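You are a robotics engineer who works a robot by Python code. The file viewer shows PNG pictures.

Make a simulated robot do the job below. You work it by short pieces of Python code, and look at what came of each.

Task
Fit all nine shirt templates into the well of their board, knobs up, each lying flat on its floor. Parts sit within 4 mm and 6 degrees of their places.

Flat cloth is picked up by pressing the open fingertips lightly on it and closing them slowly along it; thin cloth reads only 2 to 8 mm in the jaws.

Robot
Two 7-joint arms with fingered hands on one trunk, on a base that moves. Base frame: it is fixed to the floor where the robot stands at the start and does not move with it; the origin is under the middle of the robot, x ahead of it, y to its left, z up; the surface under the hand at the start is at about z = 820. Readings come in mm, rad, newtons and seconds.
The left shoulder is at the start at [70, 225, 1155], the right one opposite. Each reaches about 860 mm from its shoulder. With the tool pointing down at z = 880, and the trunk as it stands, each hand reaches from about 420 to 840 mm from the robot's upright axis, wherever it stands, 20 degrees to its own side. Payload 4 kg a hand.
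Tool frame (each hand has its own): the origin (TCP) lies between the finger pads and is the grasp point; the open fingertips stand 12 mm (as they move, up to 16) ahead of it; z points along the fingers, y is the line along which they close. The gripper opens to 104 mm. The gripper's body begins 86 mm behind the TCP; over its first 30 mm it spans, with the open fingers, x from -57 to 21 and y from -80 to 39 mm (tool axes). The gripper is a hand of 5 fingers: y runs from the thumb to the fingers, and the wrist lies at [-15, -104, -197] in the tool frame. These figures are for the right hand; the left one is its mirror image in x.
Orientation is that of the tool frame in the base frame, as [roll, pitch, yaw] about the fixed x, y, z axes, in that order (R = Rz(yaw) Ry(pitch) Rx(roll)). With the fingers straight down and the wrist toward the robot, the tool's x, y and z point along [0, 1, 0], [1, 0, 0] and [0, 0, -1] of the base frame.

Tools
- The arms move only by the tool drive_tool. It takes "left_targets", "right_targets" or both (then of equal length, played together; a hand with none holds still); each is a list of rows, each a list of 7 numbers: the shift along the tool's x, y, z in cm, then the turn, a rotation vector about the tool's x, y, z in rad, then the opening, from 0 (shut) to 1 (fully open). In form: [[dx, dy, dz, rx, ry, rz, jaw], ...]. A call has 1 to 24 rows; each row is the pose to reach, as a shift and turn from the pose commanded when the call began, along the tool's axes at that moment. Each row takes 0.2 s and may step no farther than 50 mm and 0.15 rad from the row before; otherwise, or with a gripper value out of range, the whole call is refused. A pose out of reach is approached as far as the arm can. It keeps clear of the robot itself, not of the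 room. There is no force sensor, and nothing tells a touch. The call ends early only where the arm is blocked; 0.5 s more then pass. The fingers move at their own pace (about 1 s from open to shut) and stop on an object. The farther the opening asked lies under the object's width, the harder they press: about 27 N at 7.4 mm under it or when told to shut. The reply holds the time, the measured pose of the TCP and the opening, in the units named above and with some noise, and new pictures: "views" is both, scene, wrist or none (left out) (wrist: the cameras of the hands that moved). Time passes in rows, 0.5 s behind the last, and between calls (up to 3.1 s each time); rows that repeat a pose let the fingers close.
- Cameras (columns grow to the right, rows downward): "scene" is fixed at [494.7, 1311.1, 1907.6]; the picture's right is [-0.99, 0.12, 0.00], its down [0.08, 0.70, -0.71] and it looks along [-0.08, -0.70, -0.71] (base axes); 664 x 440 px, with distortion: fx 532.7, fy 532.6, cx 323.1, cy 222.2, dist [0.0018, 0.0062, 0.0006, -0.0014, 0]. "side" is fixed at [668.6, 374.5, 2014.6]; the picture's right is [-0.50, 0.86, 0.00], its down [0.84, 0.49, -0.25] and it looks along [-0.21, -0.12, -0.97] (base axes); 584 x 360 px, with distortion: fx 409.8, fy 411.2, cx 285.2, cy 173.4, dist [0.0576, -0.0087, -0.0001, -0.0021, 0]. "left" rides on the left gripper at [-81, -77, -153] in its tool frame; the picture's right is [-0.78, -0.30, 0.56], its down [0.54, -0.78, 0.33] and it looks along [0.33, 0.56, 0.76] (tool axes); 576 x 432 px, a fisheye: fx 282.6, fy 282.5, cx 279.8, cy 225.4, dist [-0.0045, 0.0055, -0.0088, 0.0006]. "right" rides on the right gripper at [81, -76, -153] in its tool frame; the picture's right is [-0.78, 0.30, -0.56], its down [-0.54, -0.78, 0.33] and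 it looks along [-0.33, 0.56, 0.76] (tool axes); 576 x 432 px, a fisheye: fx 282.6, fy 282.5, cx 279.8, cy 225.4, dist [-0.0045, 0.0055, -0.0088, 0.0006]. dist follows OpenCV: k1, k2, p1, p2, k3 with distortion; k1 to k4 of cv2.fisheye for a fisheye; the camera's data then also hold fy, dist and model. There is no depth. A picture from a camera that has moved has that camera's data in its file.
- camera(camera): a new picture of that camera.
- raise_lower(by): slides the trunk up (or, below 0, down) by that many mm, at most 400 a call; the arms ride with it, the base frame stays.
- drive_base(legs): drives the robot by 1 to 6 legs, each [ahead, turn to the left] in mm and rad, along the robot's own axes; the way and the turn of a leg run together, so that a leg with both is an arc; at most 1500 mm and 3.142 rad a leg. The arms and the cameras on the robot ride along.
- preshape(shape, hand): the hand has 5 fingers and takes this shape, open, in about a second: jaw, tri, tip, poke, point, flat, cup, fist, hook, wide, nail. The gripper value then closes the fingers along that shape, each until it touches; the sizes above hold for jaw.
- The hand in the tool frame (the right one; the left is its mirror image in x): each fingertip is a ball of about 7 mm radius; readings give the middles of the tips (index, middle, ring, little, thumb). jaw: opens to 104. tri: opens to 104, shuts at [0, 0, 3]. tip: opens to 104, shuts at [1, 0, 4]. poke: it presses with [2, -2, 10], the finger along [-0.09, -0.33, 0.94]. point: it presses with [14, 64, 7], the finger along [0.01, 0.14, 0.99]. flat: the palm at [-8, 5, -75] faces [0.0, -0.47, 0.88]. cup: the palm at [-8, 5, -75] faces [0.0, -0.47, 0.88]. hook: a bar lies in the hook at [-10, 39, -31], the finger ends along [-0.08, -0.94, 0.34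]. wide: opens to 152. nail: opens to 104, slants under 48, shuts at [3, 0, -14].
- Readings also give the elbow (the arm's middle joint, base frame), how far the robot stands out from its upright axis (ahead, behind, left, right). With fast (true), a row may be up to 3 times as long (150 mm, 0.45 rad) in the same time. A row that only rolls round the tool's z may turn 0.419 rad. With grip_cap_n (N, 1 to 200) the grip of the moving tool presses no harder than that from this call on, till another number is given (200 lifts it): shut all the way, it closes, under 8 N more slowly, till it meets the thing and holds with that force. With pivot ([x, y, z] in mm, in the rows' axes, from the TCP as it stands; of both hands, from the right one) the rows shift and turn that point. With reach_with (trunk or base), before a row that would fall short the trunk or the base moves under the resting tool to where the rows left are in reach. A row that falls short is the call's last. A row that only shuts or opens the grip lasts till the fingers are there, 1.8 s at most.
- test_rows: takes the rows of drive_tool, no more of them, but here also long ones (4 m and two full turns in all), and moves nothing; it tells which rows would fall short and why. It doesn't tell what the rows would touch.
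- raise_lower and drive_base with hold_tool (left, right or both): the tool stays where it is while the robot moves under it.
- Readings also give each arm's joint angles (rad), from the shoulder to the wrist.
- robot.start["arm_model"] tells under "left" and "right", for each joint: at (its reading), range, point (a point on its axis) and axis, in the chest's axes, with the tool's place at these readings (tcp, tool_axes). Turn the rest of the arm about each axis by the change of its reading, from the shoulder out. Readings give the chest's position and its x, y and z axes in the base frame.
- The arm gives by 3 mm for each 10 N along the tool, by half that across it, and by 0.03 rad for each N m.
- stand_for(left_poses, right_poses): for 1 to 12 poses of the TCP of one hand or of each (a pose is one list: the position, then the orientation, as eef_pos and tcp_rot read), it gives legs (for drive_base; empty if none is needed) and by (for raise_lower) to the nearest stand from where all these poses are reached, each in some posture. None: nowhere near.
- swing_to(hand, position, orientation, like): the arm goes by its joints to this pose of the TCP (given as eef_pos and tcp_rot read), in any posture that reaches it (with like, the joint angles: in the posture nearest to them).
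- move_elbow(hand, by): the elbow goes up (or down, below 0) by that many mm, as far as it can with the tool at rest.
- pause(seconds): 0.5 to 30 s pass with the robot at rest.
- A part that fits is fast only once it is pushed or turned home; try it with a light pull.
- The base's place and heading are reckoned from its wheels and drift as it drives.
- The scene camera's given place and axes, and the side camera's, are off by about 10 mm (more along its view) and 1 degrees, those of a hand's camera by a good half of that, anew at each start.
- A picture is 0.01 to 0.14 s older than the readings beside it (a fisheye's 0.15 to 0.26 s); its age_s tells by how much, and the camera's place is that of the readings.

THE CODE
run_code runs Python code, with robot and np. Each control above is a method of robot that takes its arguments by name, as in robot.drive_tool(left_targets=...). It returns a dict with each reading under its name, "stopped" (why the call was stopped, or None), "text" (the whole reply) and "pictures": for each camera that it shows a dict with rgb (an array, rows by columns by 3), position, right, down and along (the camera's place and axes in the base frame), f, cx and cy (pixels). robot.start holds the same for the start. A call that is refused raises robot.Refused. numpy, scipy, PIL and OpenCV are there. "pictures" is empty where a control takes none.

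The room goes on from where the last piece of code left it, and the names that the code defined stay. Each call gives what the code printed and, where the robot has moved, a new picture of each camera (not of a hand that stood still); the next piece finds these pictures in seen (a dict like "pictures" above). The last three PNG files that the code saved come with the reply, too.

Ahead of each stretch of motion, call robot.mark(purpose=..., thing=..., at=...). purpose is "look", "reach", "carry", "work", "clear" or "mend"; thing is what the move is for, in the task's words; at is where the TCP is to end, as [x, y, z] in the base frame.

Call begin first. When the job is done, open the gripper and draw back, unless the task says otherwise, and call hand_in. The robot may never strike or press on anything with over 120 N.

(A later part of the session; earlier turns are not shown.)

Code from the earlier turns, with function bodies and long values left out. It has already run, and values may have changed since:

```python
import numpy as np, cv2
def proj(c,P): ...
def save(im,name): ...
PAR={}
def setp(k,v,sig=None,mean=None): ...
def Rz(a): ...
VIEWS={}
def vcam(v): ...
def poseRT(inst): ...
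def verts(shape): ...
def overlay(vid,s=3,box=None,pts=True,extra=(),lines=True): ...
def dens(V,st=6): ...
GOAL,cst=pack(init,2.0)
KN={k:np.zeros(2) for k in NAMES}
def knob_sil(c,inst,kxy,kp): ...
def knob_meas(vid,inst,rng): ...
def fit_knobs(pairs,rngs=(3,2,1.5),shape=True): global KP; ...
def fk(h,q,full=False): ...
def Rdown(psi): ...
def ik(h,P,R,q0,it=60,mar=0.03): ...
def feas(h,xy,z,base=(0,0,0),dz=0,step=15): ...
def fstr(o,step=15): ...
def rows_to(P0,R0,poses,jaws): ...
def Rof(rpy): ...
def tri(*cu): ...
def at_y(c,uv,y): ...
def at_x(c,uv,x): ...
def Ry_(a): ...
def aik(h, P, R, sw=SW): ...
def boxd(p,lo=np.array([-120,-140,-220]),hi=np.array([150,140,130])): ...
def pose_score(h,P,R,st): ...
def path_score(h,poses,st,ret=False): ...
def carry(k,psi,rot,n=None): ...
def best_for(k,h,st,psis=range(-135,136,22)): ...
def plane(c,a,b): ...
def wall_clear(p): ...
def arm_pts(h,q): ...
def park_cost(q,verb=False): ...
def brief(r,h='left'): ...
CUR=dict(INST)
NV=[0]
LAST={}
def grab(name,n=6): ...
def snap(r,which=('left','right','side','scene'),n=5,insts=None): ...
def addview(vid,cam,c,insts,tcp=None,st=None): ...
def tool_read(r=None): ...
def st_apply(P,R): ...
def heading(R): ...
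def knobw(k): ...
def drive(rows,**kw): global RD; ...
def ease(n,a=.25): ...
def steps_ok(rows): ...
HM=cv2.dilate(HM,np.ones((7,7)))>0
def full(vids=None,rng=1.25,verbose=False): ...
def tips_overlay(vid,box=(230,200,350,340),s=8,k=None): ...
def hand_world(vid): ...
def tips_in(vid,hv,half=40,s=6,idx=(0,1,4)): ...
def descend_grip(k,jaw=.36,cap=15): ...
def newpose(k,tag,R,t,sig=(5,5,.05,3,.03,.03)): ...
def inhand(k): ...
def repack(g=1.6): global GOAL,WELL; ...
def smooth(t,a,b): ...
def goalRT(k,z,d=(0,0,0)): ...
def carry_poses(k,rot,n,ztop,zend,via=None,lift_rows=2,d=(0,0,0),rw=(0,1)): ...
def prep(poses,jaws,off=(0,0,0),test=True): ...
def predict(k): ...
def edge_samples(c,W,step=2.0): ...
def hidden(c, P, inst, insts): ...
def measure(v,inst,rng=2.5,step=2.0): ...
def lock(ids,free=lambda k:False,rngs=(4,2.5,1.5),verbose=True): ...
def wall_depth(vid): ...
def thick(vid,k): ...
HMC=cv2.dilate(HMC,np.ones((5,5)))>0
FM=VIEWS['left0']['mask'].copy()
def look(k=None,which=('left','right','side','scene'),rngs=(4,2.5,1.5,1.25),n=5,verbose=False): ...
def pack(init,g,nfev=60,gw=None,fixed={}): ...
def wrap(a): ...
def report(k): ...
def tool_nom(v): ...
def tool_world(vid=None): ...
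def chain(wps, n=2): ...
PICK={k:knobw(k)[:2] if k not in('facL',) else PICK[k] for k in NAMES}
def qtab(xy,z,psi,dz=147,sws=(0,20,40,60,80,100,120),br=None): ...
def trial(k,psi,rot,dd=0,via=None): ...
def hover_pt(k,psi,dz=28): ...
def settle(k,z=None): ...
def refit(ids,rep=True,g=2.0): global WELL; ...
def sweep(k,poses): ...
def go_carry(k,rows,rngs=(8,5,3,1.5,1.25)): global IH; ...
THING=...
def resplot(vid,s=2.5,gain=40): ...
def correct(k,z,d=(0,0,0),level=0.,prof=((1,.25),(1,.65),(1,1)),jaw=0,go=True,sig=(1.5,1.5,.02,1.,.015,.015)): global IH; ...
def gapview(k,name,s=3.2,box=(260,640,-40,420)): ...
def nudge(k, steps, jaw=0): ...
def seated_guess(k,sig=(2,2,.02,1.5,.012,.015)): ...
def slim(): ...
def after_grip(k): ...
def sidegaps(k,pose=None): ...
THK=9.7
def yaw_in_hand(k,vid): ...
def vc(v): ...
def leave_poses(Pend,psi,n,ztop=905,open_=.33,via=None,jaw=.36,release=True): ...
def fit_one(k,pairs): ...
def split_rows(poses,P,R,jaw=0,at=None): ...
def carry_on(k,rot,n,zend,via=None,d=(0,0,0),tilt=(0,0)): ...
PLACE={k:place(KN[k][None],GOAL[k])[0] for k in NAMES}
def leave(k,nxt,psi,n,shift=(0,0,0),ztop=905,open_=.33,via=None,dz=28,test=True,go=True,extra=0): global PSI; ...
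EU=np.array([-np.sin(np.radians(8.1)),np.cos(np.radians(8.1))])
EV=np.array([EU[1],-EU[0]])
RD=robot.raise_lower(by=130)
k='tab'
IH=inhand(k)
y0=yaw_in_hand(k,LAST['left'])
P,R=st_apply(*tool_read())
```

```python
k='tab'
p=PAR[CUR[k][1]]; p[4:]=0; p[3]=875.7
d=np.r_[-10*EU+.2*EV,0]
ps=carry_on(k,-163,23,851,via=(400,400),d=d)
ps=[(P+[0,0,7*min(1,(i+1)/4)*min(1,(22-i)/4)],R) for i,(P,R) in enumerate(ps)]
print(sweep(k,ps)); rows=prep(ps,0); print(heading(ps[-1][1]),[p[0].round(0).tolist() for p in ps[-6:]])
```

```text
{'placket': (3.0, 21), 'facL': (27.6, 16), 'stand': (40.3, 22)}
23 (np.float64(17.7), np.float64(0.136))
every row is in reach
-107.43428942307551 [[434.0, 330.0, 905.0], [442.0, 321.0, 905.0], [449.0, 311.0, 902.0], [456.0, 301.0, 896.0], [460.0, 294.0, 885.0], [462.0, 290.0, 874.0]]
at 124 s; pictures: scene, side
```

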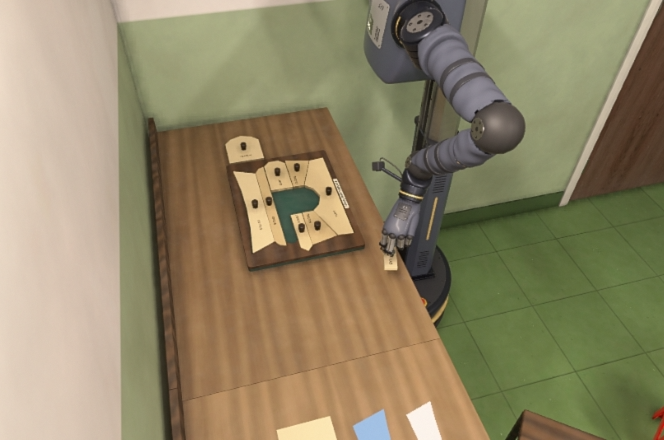

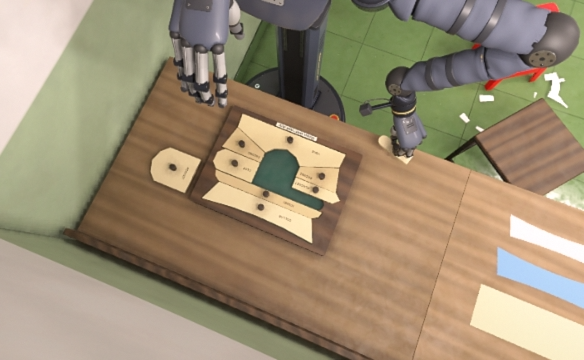

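```python
k='tab'
ps0=carry_on(k,-163,23,851,via=(445,400),d=d)
z0=tool_world()[0][2]; zE=ps0[-1][0][2]; ps=[]
for i,(P,R) in enumerate(ps0+[ps0[-1]]):
    zt=z0+7*min(1,(i+1)/4); f={23:1,22:.6,21:.22,20:.05}.get(i,0); ps.append((np.r_[P[:2],zt+(zE-zt)*f],R))
print(sweep(k,ps)); rows=prep(ps,0); print(heading(ps[-1][1]),[p[0].round(0).tolist() for p in ps[-6:]])
```

```text
{'placket': (7.1, 22), 'facL': (38.5, 15), 'stand': (40.3, 22)}
24 (np.float64(21.1), np.float64(0.136))
every row is in reach
-107.43428942307551 [[453.0, 321.0, 905.0], [457.0, 311.0, 905.0], [460.0, 301.0, 904.0], [461.0, 294.0, 898.0], [462.0, 290.0, 886.0], [462.0, 290.0, 874.0]]
at 124 s; pictures: scene, side
```

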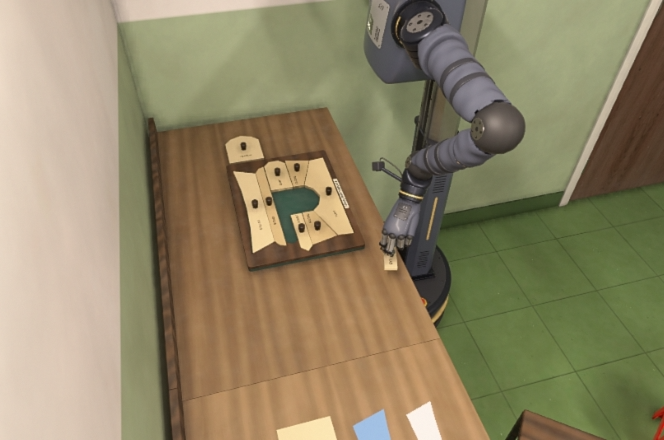

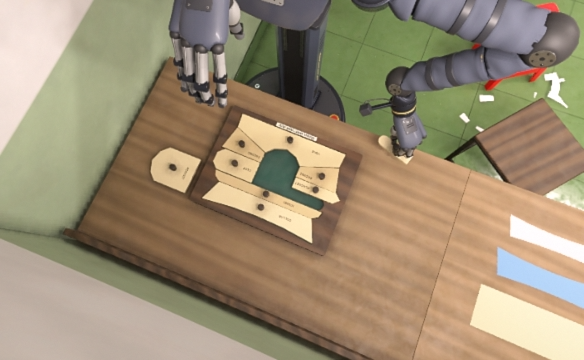

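```python
k='tab'
ids=go_carry(k,rows); PSI=-107.4; sidegaps(k); print(yaw_in_hand(k,LAST['left']))
save(overlay(LAST['left'],4,box=(200,200,420,400),pts=False),'a.png')
```

```text
t 129.3 stop None | pos [464.9, 290.0, 875.8] rot [3.138, -0.007, -0.306] w 9.1 | q [1.14, 0.949, -1.82, 1.501, 2.121, -0.941, -1.787] el [286.7, 507.3, 1255.8] | trunk [75.5, 3.9, 1345.3] base [72.9, -0.5, 0.092]
["left joints allow a turn about the tool's z of: [2.269, -0.873]"]
left50 1093 mad 0.304 out 0.15
right50 556 mad 0.421 out 0.23
side50 521 mad 0.263 out 0.06
scene50 291 mad 0.275 out 0.07
tab pose [461.673 289.416  -3.109 855.487   0.021  -0.002] sd [0.456 0.32  0.012 1.598 0.025 0.029] n {'left50': 72, 'right50': 21, 'scene50': 18}
vp [-0.764 -1.197  2.37  -0.002  0.003 -0.   ]
tab err [ 0.81 -9.32 -0.42] ztop 855.5 (854.4..856.6) knob in hand [-0.5 -0.8 23.2] gaps {'well': np.float64(8.24), 'stand': np.float64(2.35), 'placket': np.float64(0.98)}
(478,286):3.4/2.9/2.4 (471,335):2.4/3.2/4.0 (466,341):4.2/6.9/8.3 (459,344):8.4/-/- (451,343):-/-/8.5 (445,339):8.4/7.2/4.1 (441,331):3.9/2.7/1.6 (446,281):1.5/1.2/8.4 (468,238):-/-/4.4
(np.float64(160.6), array([0.011, 0.022]))
at 129 s; pictures: scene, left, side, a.png
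```

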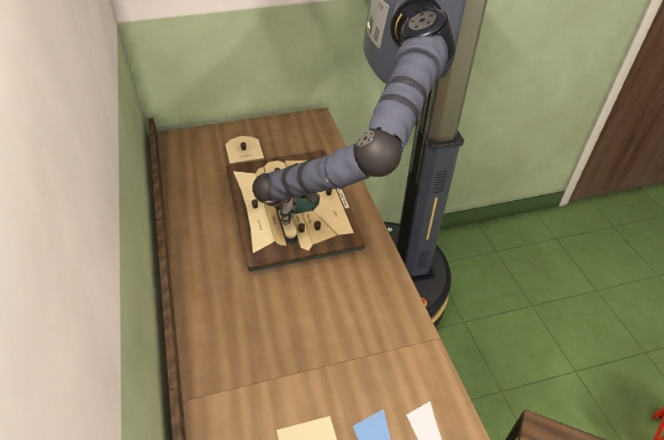

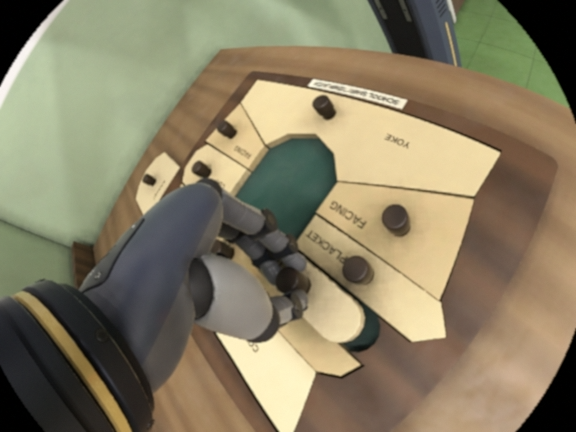

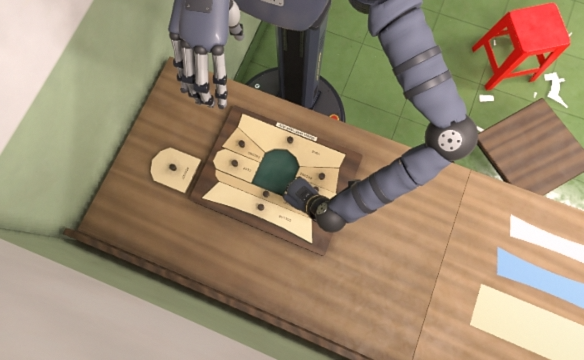

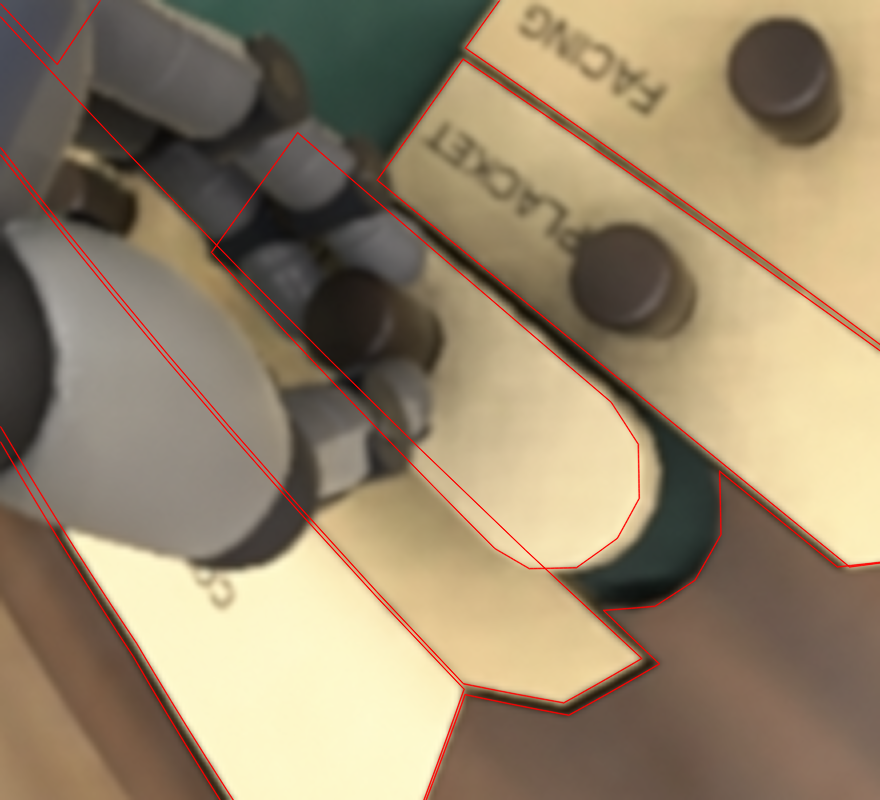

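```python
import cv2
def edgeview(k,vid,box,s=6,lo=110,hi=255,name='a.png'):
    v=VIEWS[vid]; im=np.array(v['rgb'] if 'rgb' in v else v['img'],np.float32); x0,y0,x1,y1=box
    c=cv2.resize(im[y0:y1,x0:x1],None,fx=s,fy=s,interpolation=cv2.INTER_CUBIC); c=np.clip((c-lo)/(hi-lo),0,1)*255; c=np.ascontiguousarray(c.astype(np.uint8))
    inst=[i for i in v['insts'] if i[0]==k][0]; R,t=poseRT(inst); D=dens(verts(k),3)
    for h,col in((0,(255,0,0)),(-THK,(0,0,255))):
        q=proj(vcam(v),np.c_[D,np.full(len(D),h)]@R.T+t)
        for p in ((q-[x0,y0]+.5)*s-.5): cv2.circle(c,(int(round(p[0])),int(round(p[1]))),1,col,-1)
    from PIL import Image; Image.fromarray(c).save(name)
print(VIEWS[LAST['left']].keys())
edgeview('tab',LAST['left'],(240,230,400,370))
```

```text
dict_keys(['id', 'cam', 'c', 'img', 'insts', 'tcp', 'st', 'mask', 'r'])
at 129 s; pictures: a.png
```

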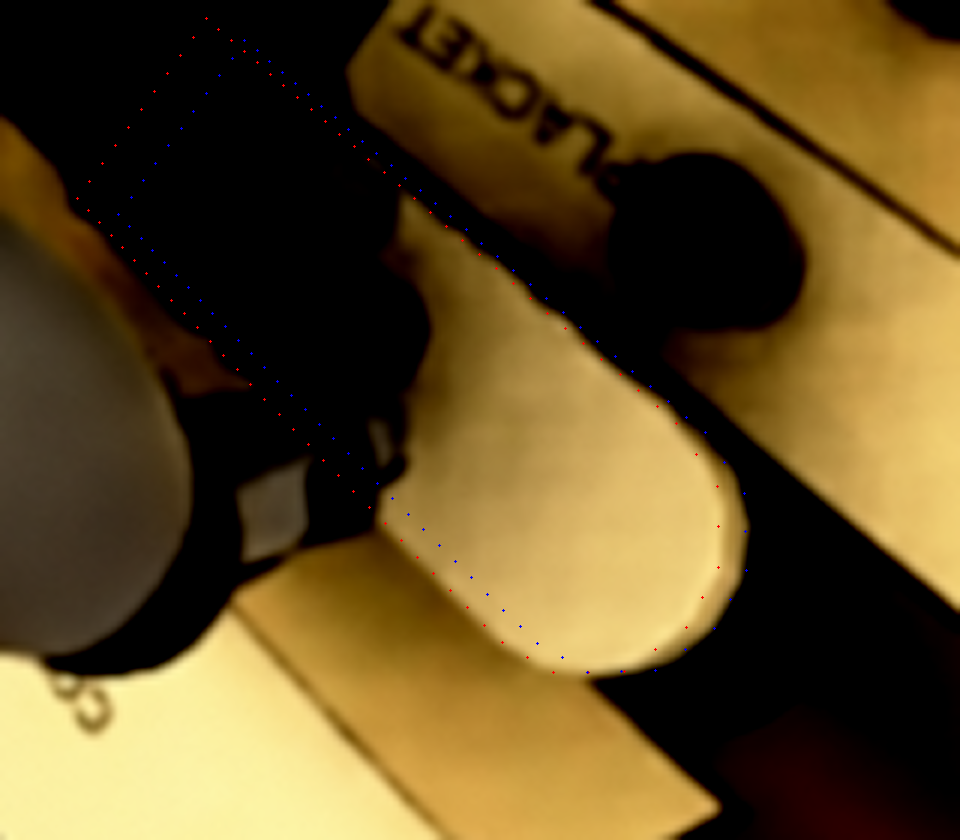

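```python
k='tab'
robot.mark(purpose='carry',thing=THING[k],at=[462,290,859])
correct(k,837.2,d=np.r_[-9.3*EU+.3*EV,np.radians(-.1)],level=.3,prof=((.8,.2),(1,.45),(1,.7),(1,1)))
ids=look(k); report(k); sidegaps(k); print(tool_world()[0])
edgeview('tab',LAST['left'],(240,230,400,370),lo=40)
```

```text
correct [  0.793   0.156 -18.287] deg [-0.36   0.031  0.321]
t 130.5 stop None | pos [464.0, 292.1, 860.3] rot [3.131, -0.012, -0.295] w 9.0 | q [1.093, 0.929, -1.803, 1.452, 2.136, -0.927, -1.829] el [290.5, 500.5, 1242.9] | trunk [74.5, 3.0, 1345.0] base [72.9, -0.5, 0.092]
["left joints allow a turn about the tool's z of: [2.269, -0.873]"]
tab pose [461.597 289.682  -3.092 836.861   0.006  -0.005] sd [0.474 0.253 0.011 0.802 0.013 0.014] n {'left51': 70, 'right51': 17, 'side51': 1, 'scene51': 17}
vp [ 1.237 -0.354 -0.87  -0.001  0.    -0.   ]
tab err [ 0.74 -9.06  0.55] ztop 836.9 (836.5..837.2) knob in hand [-1.  -0.9 21.7] gaps {'well': np.float64(7.68), 'stand': np.float64(2.58), 'placket': np.float64(0.81)}
(478,286):2.6/2.8/3.1 (470,335):3.1/4.0/4.8 (465,341):5.1/7.8/8.6 (458,344):8.7/-/- (450,343):-/-/7.8 (444,339):7.7/6.3/3.3 (440,331):3.0/1.9/0.9 (447,281):0.8/1.3/8.6 (469,239):-/-/3.5
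[461.888 290.044 858.618]
at 130 s; pictures: scene, left, side, a.png
```

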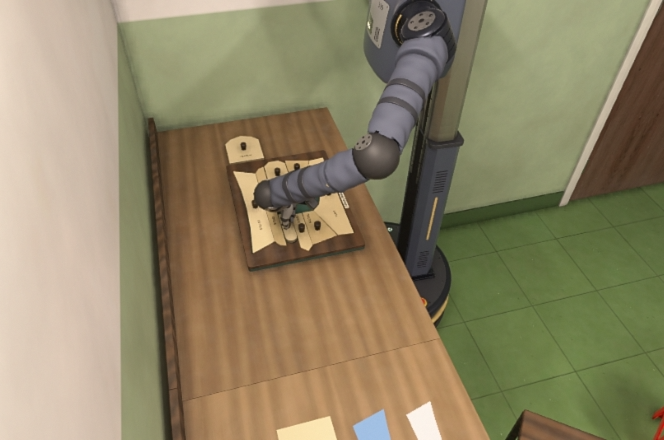

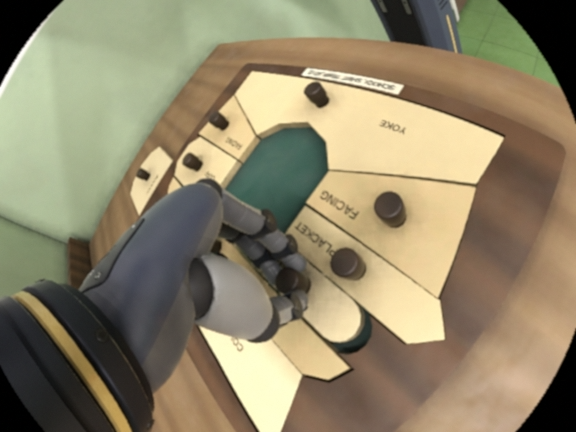

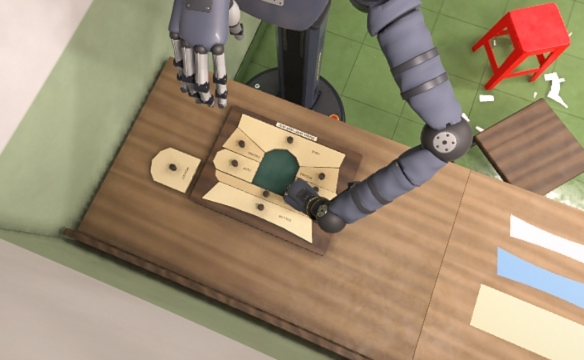

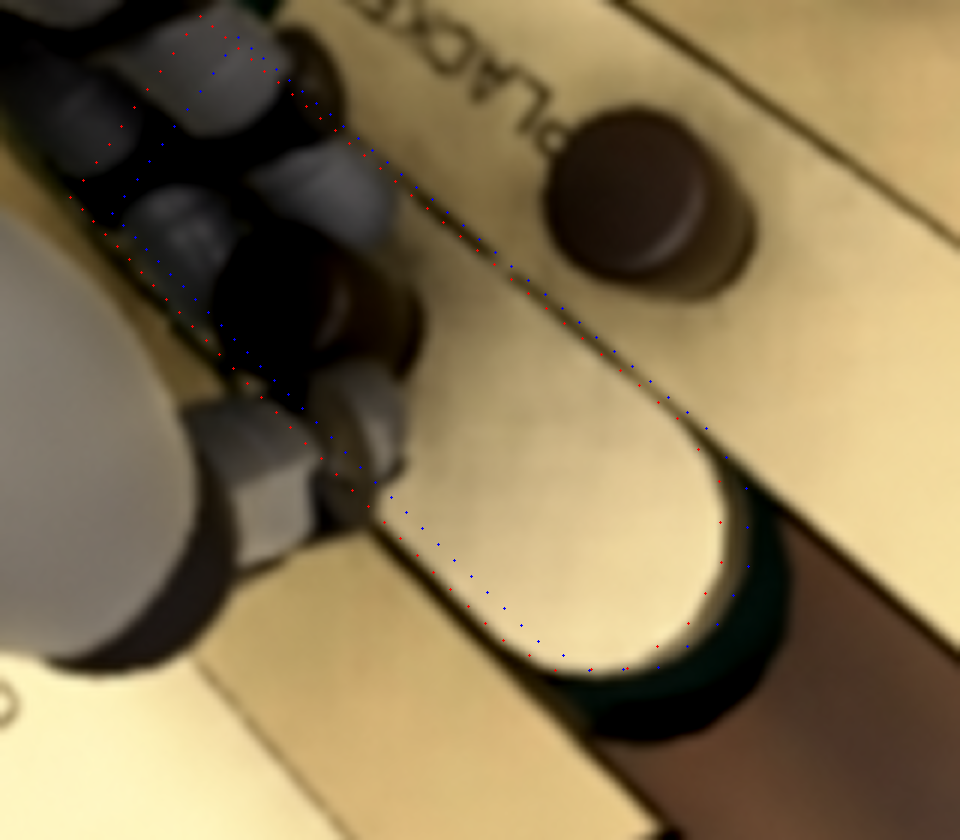

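```python
k='tab'
nudge(k,[(*(4*EU+.4*EV),0,-.2),(*(8.5*EU+.6*EV),-.1,-.4),(*(9.8*EU+.6*EV),-.2,-.4)])
seated_guess(k,(3,3,.03,1.5,.015,.02))
ids=look(k); report(k); sidegaps(k); print(tool_world()[0])
edgeview('tab',LAST['left'],(240,230,400,370),lo=40)
```

```text
t 131.3 stop None | pos [463.5, 298.0, 859.5] rot [3.127, -0.01, -0.304] w 7.7 | q [1.086, 0.937, -1.794, 1.438, 2.145, -0.946, -1.859] el [286.4, 503.0, 1242.2] | trunk [74.6, 2.9, 1344.9] base [72.9, -0.5, 0.092]
["left joints allow a turn about the tool's z of: [2.269, -0.873]"]
tab pose [462.312 296.297  -3.102 835.292  -0.004  -0.004] sd [1.004 0.321 0.023 1.176 0.014 0.019] n {'left52': 70, 'right52': 16, 'side52': 1, 'scene52': 18}
vp [-0.887 -1.422 -0.412 -0.001  0.001 -0.002]
tab err [ 1.45 -2.44 -0.03] ztop 835.3 (835.0..835.6) knob in hand [ 0.3 -1.2 23.2] gaps {'well': np.float64(2.55), 'stand': np.float64(1.01), 'placket': np.float64(2.83)}
(479,293):1.4/1.2/1.0 (471,342):1.1/1.9/2.7 (467,348):2.9/2.8/2.6 (459,351):2.7/3.7/3.9 (451,350):4.0/4.2/4.3 (445,345):4.3/4.3/4.4 (441,338):4.5/4.0/2.9 (447,288):2.8/2.8/3.3 (469,245):5.9/-/2.4
[461.309 296.896 858.446]
at 131 s; pictures: scene, left, side, a.png
```

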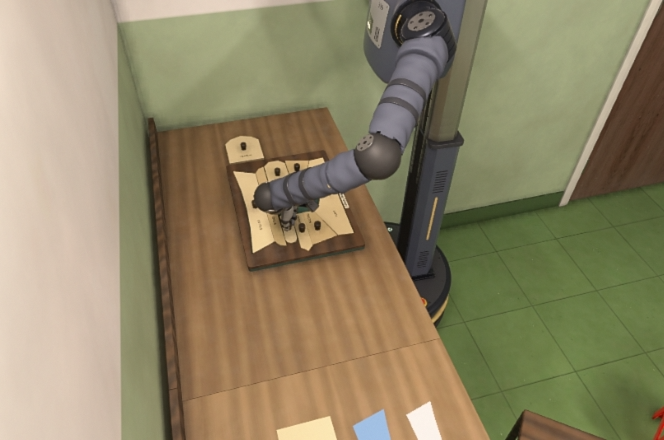

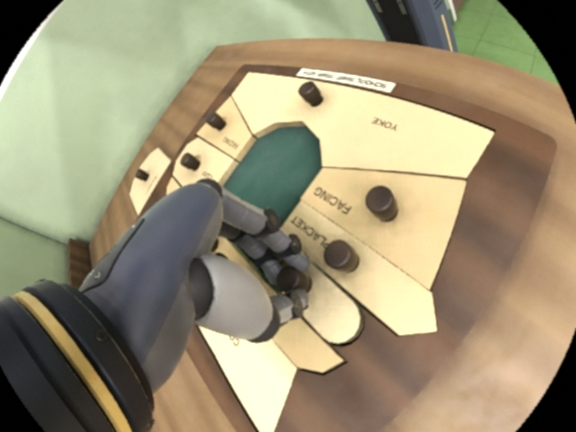

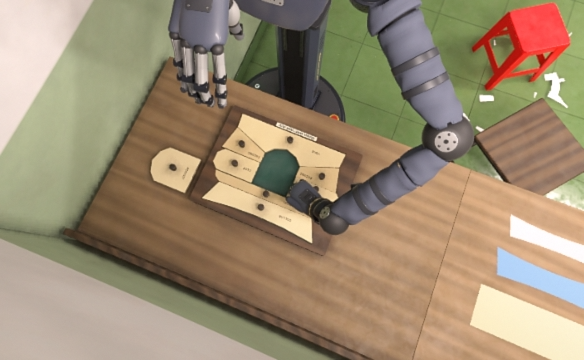

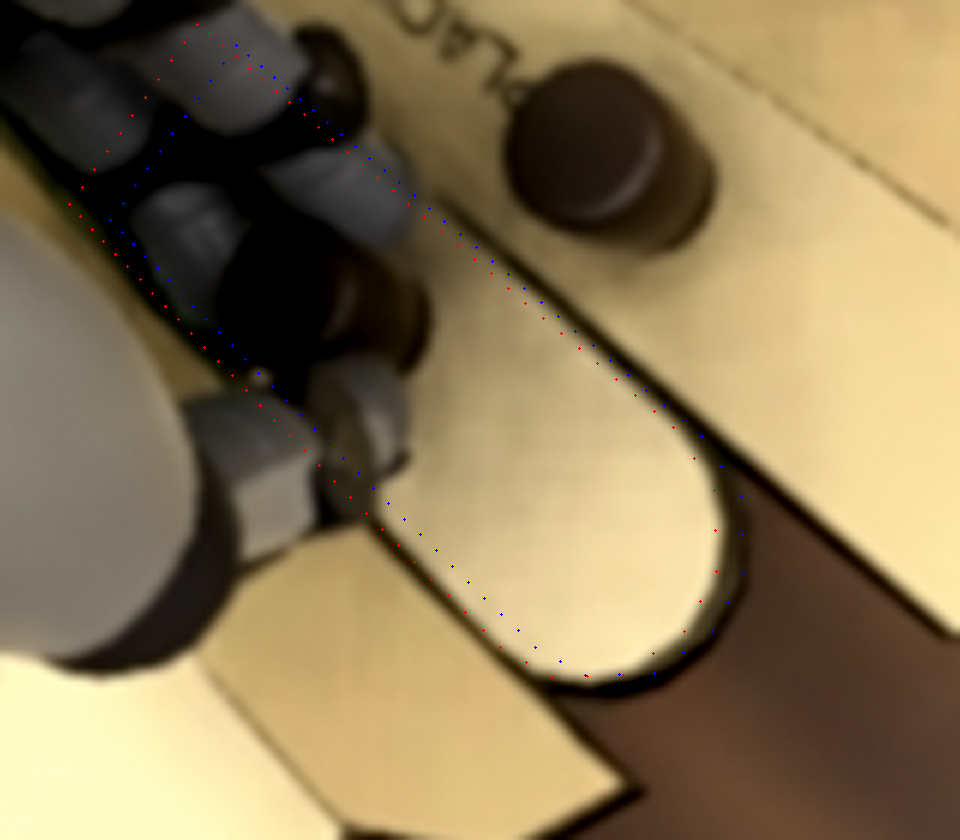

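```python
from PIL import Image
ims=[cv2.resize(np.array(VIEWS[v]['img'],np.float32)[150:390,220:480],None,fx=3,fy=3,interpolation=cv2.INTER_CUBIC) for v in ('left51','left52')]
Image.fromarray(np.clip(np.hstack(ims),0,255).astype(np.uint8)).save('a.png')
print(np.array(RD['left_fingertips']).tolist())
```

```text
[[-11.8, 9.3, 4.0], [7.9, 9.3, 3.3], [25.5, -4.7, -65.8], [36.4, -6.7, -71.1], [0.1, -13.6, 2.5]]
at 131 s; pictures: a.png
```

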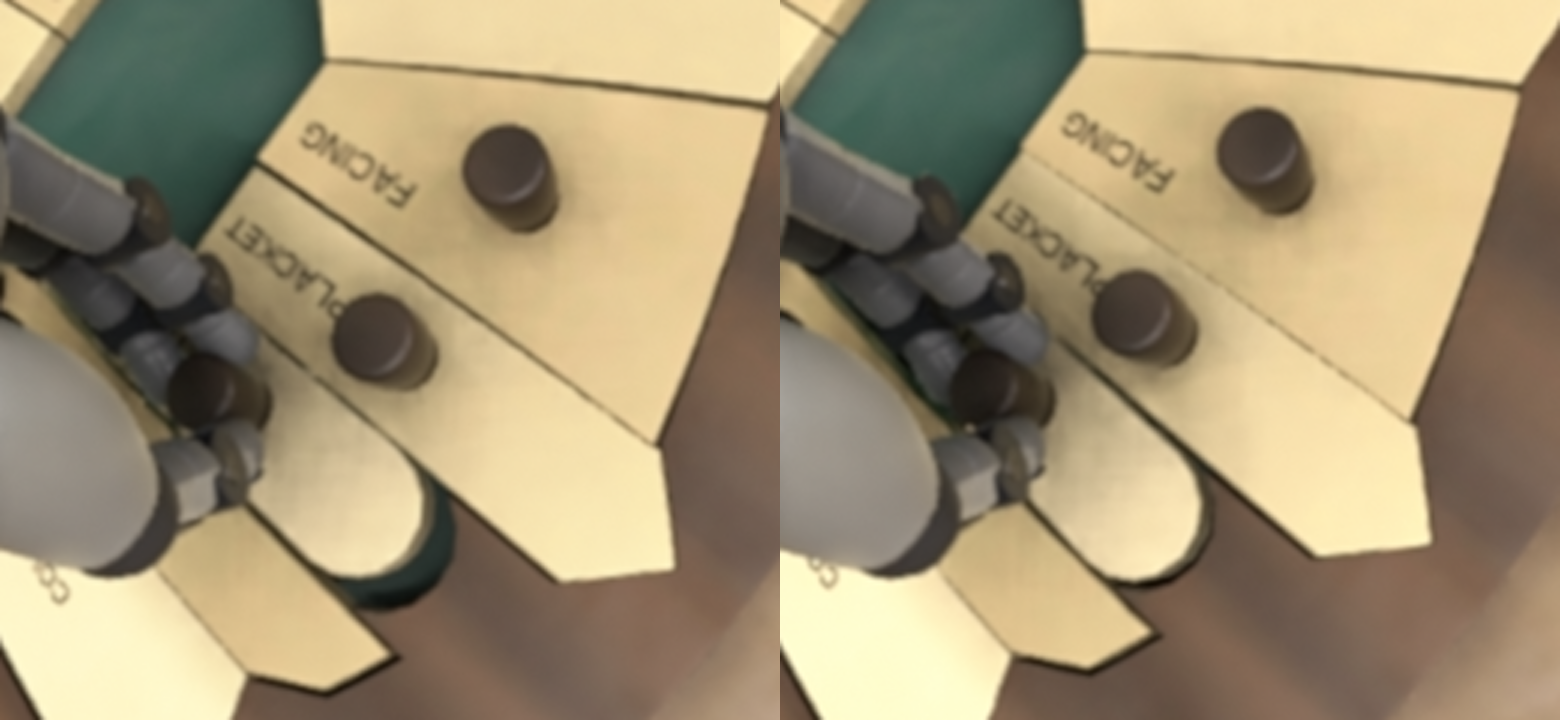

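```python
k='tab'
old=PAR['pf_placket'].copy(); setp('pg_placket',old,[3,3,.03,1e-3,1e-6,1e-6]); CUR['placket']=('placket','pg_placket','zw')
p=PAR[CUR[k][1]]
for th0 in (0,-3):
    newpose(k,NV[0]+1,Rz(GOAL[k][2]+np.radians(th0)),np.r_[p[:2],836.5],(3,3,.06,.2,.003,.003))
    ids=snap(RD); VIEWS[LAST['left']]['mask']=FM|HMC
    sd=lock(ids,lambda q:q in(CUR[k][1],'pg_placket'),(4,2.5,1.5,1.25),False)
    print(sd[CUR[k][1]],sd['pg_placket'],PAR['pg_placket']-old); report(k); sidegaps(k); report('placket')
edgeview('tab',LAST['left'],(230,220,390,360),lo=0,hi=200)
save(overlay(LAST['right'],6,box=(40,260,200,400),pts=False),'b.png')
```

```text
[1.291 0.239 0.032 0.199 0.003 0.003] [0.085 0.088 0.001 0.001 0.    0.   ] [-1.142 -0.36  -0.02  -0.     0.     0.   ]
tab err [ 0.52 -2.21 -0.54] ztop 836.5 (836.5..836.5) knob in hand [-0.5 -1.2 22. ] gaps {'well': np.float64(2.64), 'stand': np.float64(1.55), 'placket': np.float64(3.09)}
(478,293):2.8/2.2/1.6 (471,342):1.6/2.4/3.2 (466,348):3.2/2.9/2.7 (459,351):2.8/3.5/3.7 (451,350):3.7/3.7/3.8 (444,346):3.7/3.7/3.7 (441,338):3.9/4.2/3.2 (446,289):3.1/3.6/4.1 (468,245):6.1/-/3.8
placket err [-1.13  1.5  -1.14] ztop -0.0 (836.5..836.5) knob in hand [-39.9  -2.2  21.5] gaps {'well': np.float64(0.16), 'facL': np.float64(-0.24)}
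[1.256 0.212 0.031 0.199 0.003 0.003] [0.085 0.088 0.001 0.001 0.    0.   ] [-1.129 -0.363 -0.019 -0.     0.     0.   ]
tab err [-0.13 -2.3  -1.48] ztop 836.5 (836.5..836.5) knob in hand [-1. -1. 22.] gaps {'well': np.float64(2.59), 'stand': np.float64(1.56), 'placket': np.float64(2.55)}
(477,293):4.2/2.9/1.6 (471,341):1.6/2.3/3.1 (466,348):3.3/2.9/2.6 (459,351):2.7/3.5/3.6 (451,351):3.7/3.7/3.7 (445,346):3.8/3.7/3.7 (441,338):3.8/4.3/3.1 (445,289):3.0/2.8/2.6 (466,245):4.7/-/5.3
placket err [-1.12  1.49 -1.14] ztop -0.0 (836.5..836.5) knob in hand [-39.9  -2.2  21.5] gaps {'well': np.float64(0.16), 'facL': np.float64(-0.23)}
at 131 s; pictures: a.png, b.png
```

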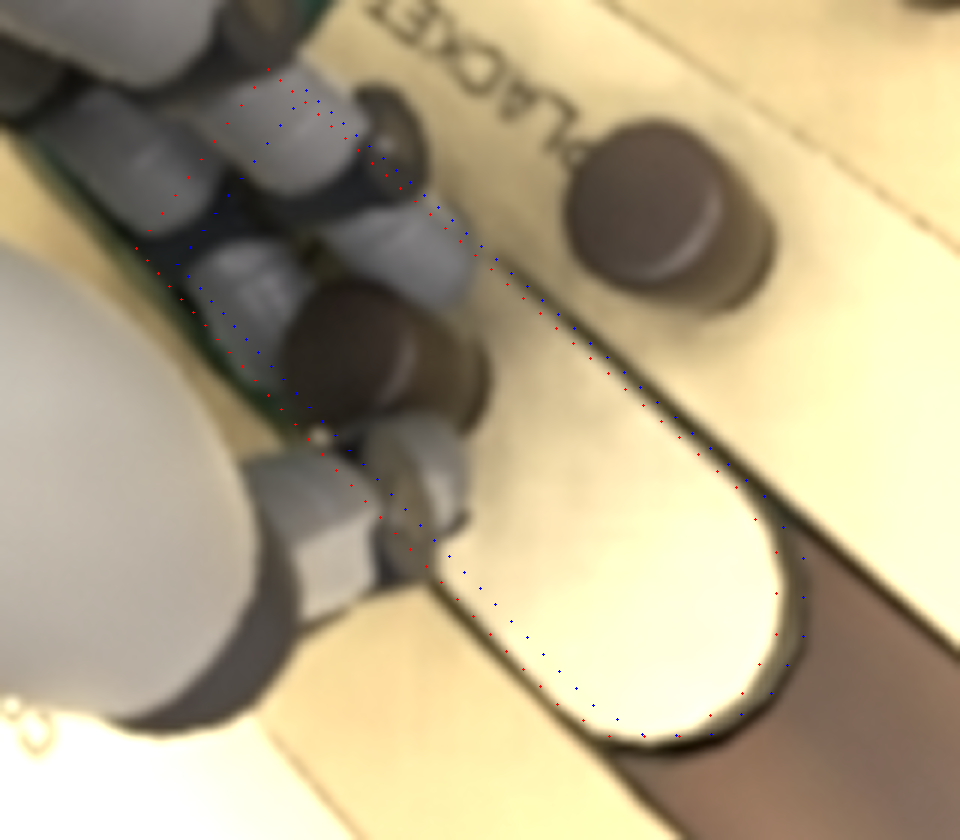

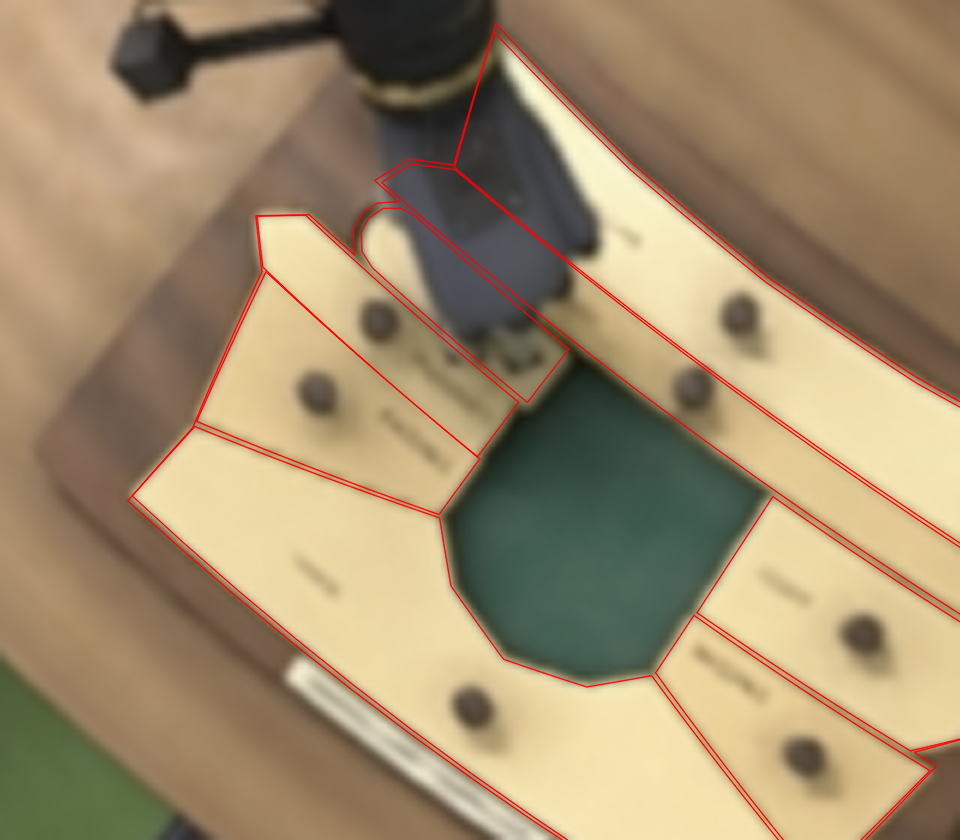

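```python
k='tab'
nudge(k,[(*(1.6*EU+.2*EV),.3,1.3),(*(2.9*EU+.3*EV),.3,2.0)])
newpose(k,NV[0]+1,Rz(GOAL[k][2]),np.r_[GOAL[k][:2],836.5],(3,3,.06,.3,.004,.004))
ids=snap(RD); VIEWS[LAST['left']]['mask']=FM|HMC
sd=lock(ids,lambda q:q in(CUR[k][1],),(4,2.5,1.5,1.25),False)
print(sd[CUR[k][1]]); report(k); sidegaps(k); print(tool_world()[0],np.array(RD['left_fingertips'])[[0,1,4]].tolist())
edgeview('tab',LAST['left'],(230,220,390,360),lo=0,hi=230)
save(overlay(LAST['right'],6,box=(40,260,200,400),pts=False),'b.png')
```

```text
t 132.2 stop None | pos [463.4, 301.9, 859.7] rot [3.128, -0.009, -0.269] w 7.7 | q [1.08, 0.949, -1.789, 1.442, 2.15, -0.93, -1.84] el [283.2, 506.7, 1240.8] | trunk [73.5, 1.9, 1345.5] base [72.9, -0.5, 0.092]
["left joints allow a turn about the tool's z of: [2.269, -0.873]"]
[1.198 0.208 0.03  0.293 0.004 0.004]
tab err [-0.18  0.94 -1.53] ztop 836.5 (836.5..836.5) knob in hand [-1.2 -0.4 22. ] gaps {'well': np.float64(-0.0), 'stand': np.float64(1.11), 'placket': np.float64(2.84)}
(477,296):3.9/2.5/1.2 (471,345):1.2/1.9/0.8 (466,351):0.6/0.3/0.0 (459,354):0.1/0.4/0.4 (451,354):0.5/0.7/0.6 (445,349):0.8/1.6/1.6 (441,342):1.7/3.8/3.5 (445,292):3.4/3.1/2.9 (466,249):3.8/-/4.9
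[461.391 300.569 858.455] [[-10.8, 9.7, 4.2], [7.8, 10.7, 3.2], [0.1, -13.6, 2.5]]
at 132 s; pictures: scene, side, a.png, b.png
```

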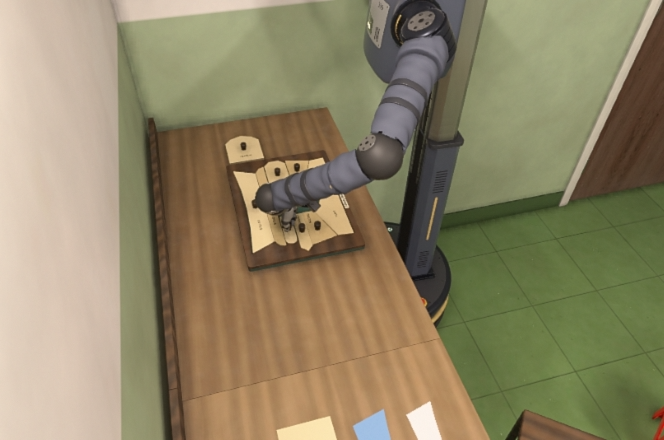

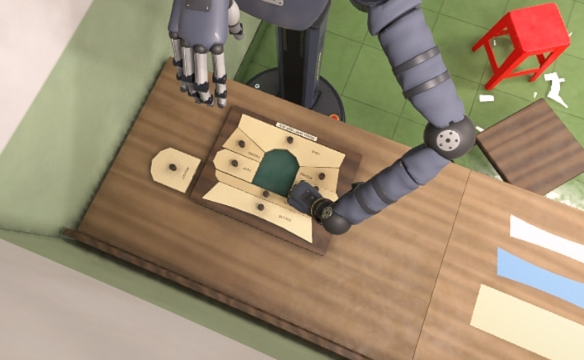

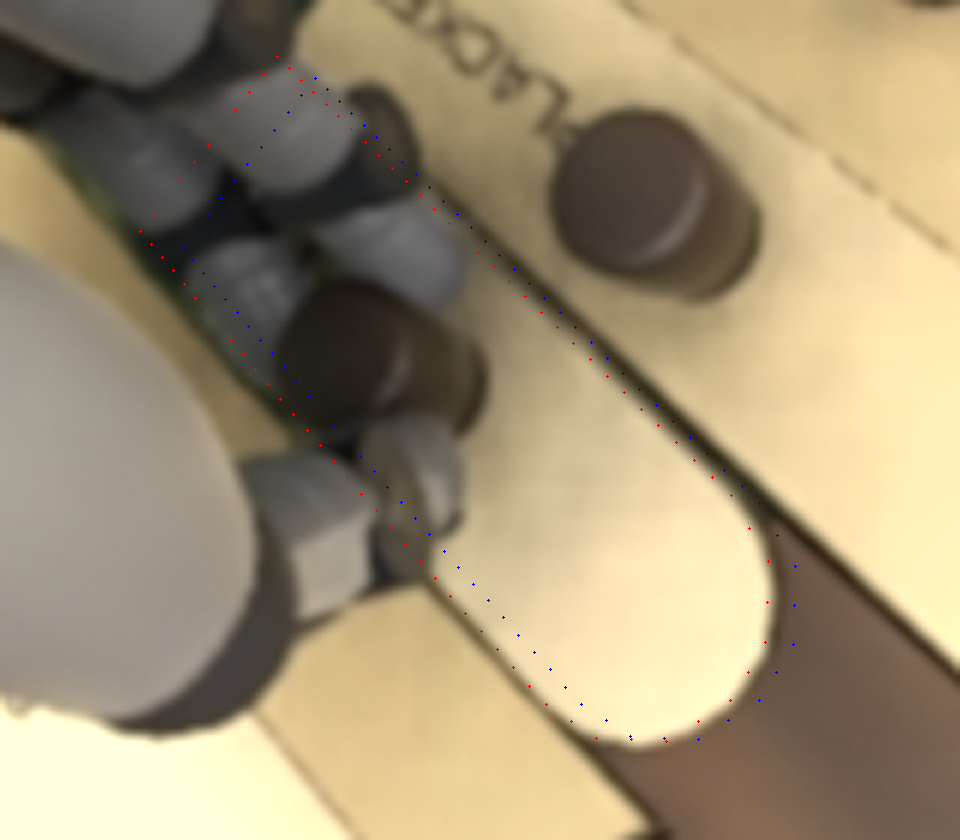

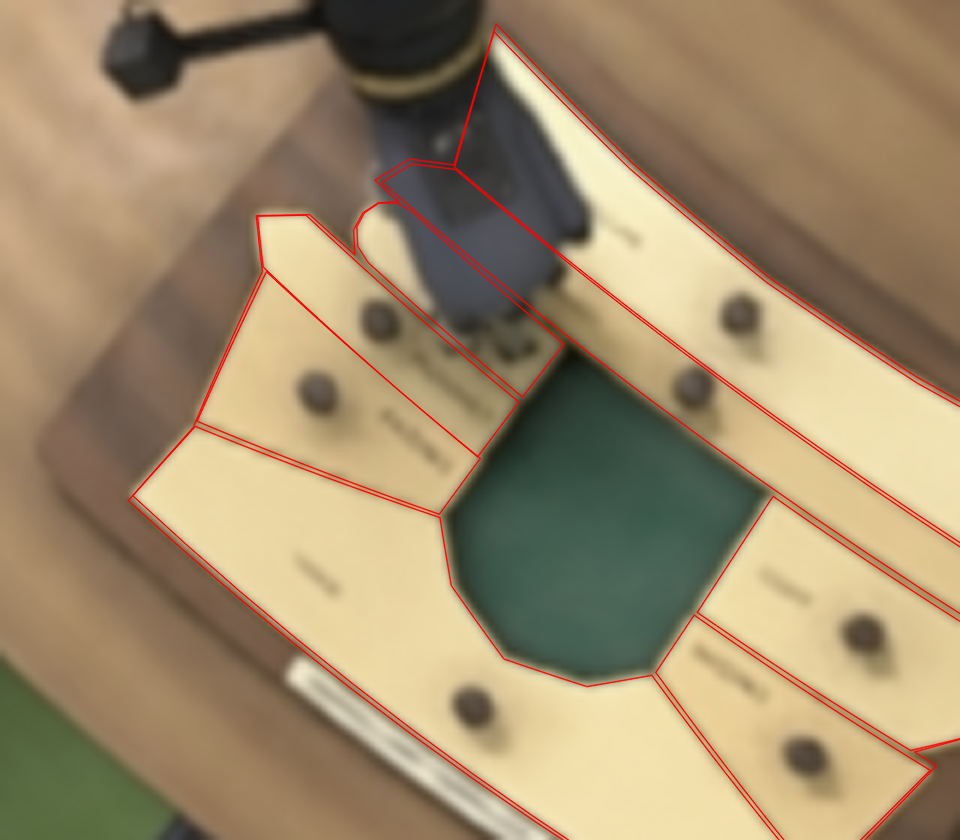

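```python
PSI=heading(tool_world()[1]); print(PSI)
print(trial('pocket',-35,-90.3))
leave('tab','pocket',-35,14,ztop=905,go=False,dz=30)
```

```text
-105.55531440004182
every row is in reach
[(17, (np.float64(34.5), np.float64(0.103)))]
every row is in reach
at 132 s; pictures: scene, side
```

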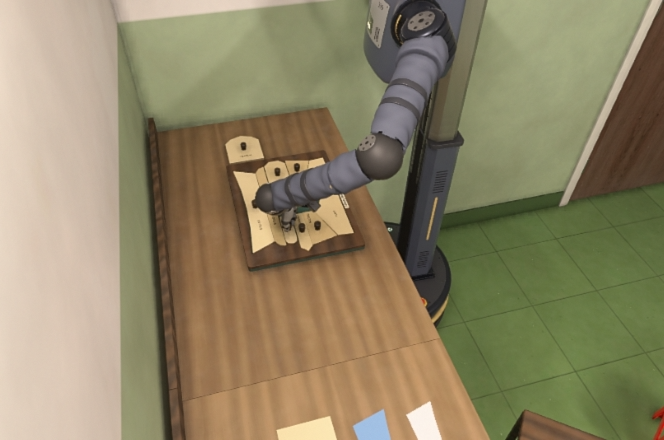

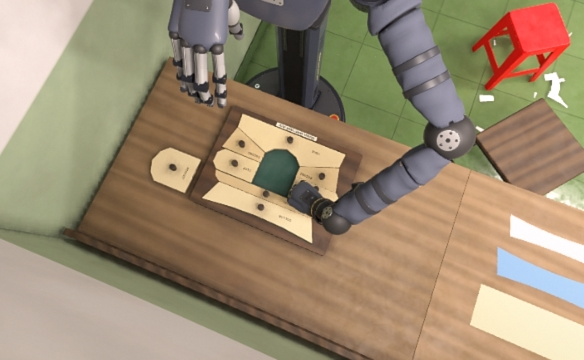

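```python
leave('tab','pocket',-35,14,ztop=905,dz=30,test=False)
ids=snap(RD); VIEWS[LAST['left']]['mask']=FM|HM
sd=lock(ids,lambda q:q in(CUR['pocket'][1],CUR['tab'][1]),(8,5,3,1.5,1.25),True)
print(PAR[CUR['pocket'][1]],sd[CUR['pocket'][1]],inhand('pocket')[2]); report('tab'); sidegaps('tab')
save(overlay(LAST['left'],2,pts=False),'a.png')
```

```text
[(17, (np.float64(34.5), np.float64(0.103)))]
t 136.9 stop None | pos [579.6, -83.5, 877.2] rot [-3.137, 0.003, 0.961] w 36.4 | q [1.005, 0.082, -1.686, 1.344, 0.529, -0.846, 0.92] el [399.1, 265.1, 1164.3] | trunk [75.0, 2.4, 1343.8] base [72.9, -0.5, 0.092]
["left joints allow a turn about the tool's z of: [0.524, -1.047]"]
left56 205 mad 0.084 out 0.00
right56 257 mad 0.187 out 0.24
side56 487 mad 0.344 out 0.10
scene56 458 mad 0.438 out 0.09
[577.483 -87.102   0.004  -0.     -0.      0.   ] [0.199 0.239 0.003 0.001 0.    0.   ] [-0.097  0.6   52.292]
tab err [ 0.16  1.38 -1.6 ] ztop -0.0 (836.5..836.5) knob in hand [ 250.9 -318.    41.3] gaps {'well': np.float64(-0.6), 'stand': np.float64(0.66), 'placket': np.float64(3.16)}
(477,296):3.5/2.1/0.8 (471,345):0.7/1.4/0.2 (467,351):0.0/-0.3/-0.6 (459,355):-0.5/-0.1/-0.1 (451,354):0.0/0.3/0.3 (445,350):0.5/1.6/1.6 (441,342):1.7/3.8/3.9 (446,292):3.9/3.5/3.2 (467,249):4.1/-/4.6
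at 137 s; pictures: scene, left, side, a.png
```

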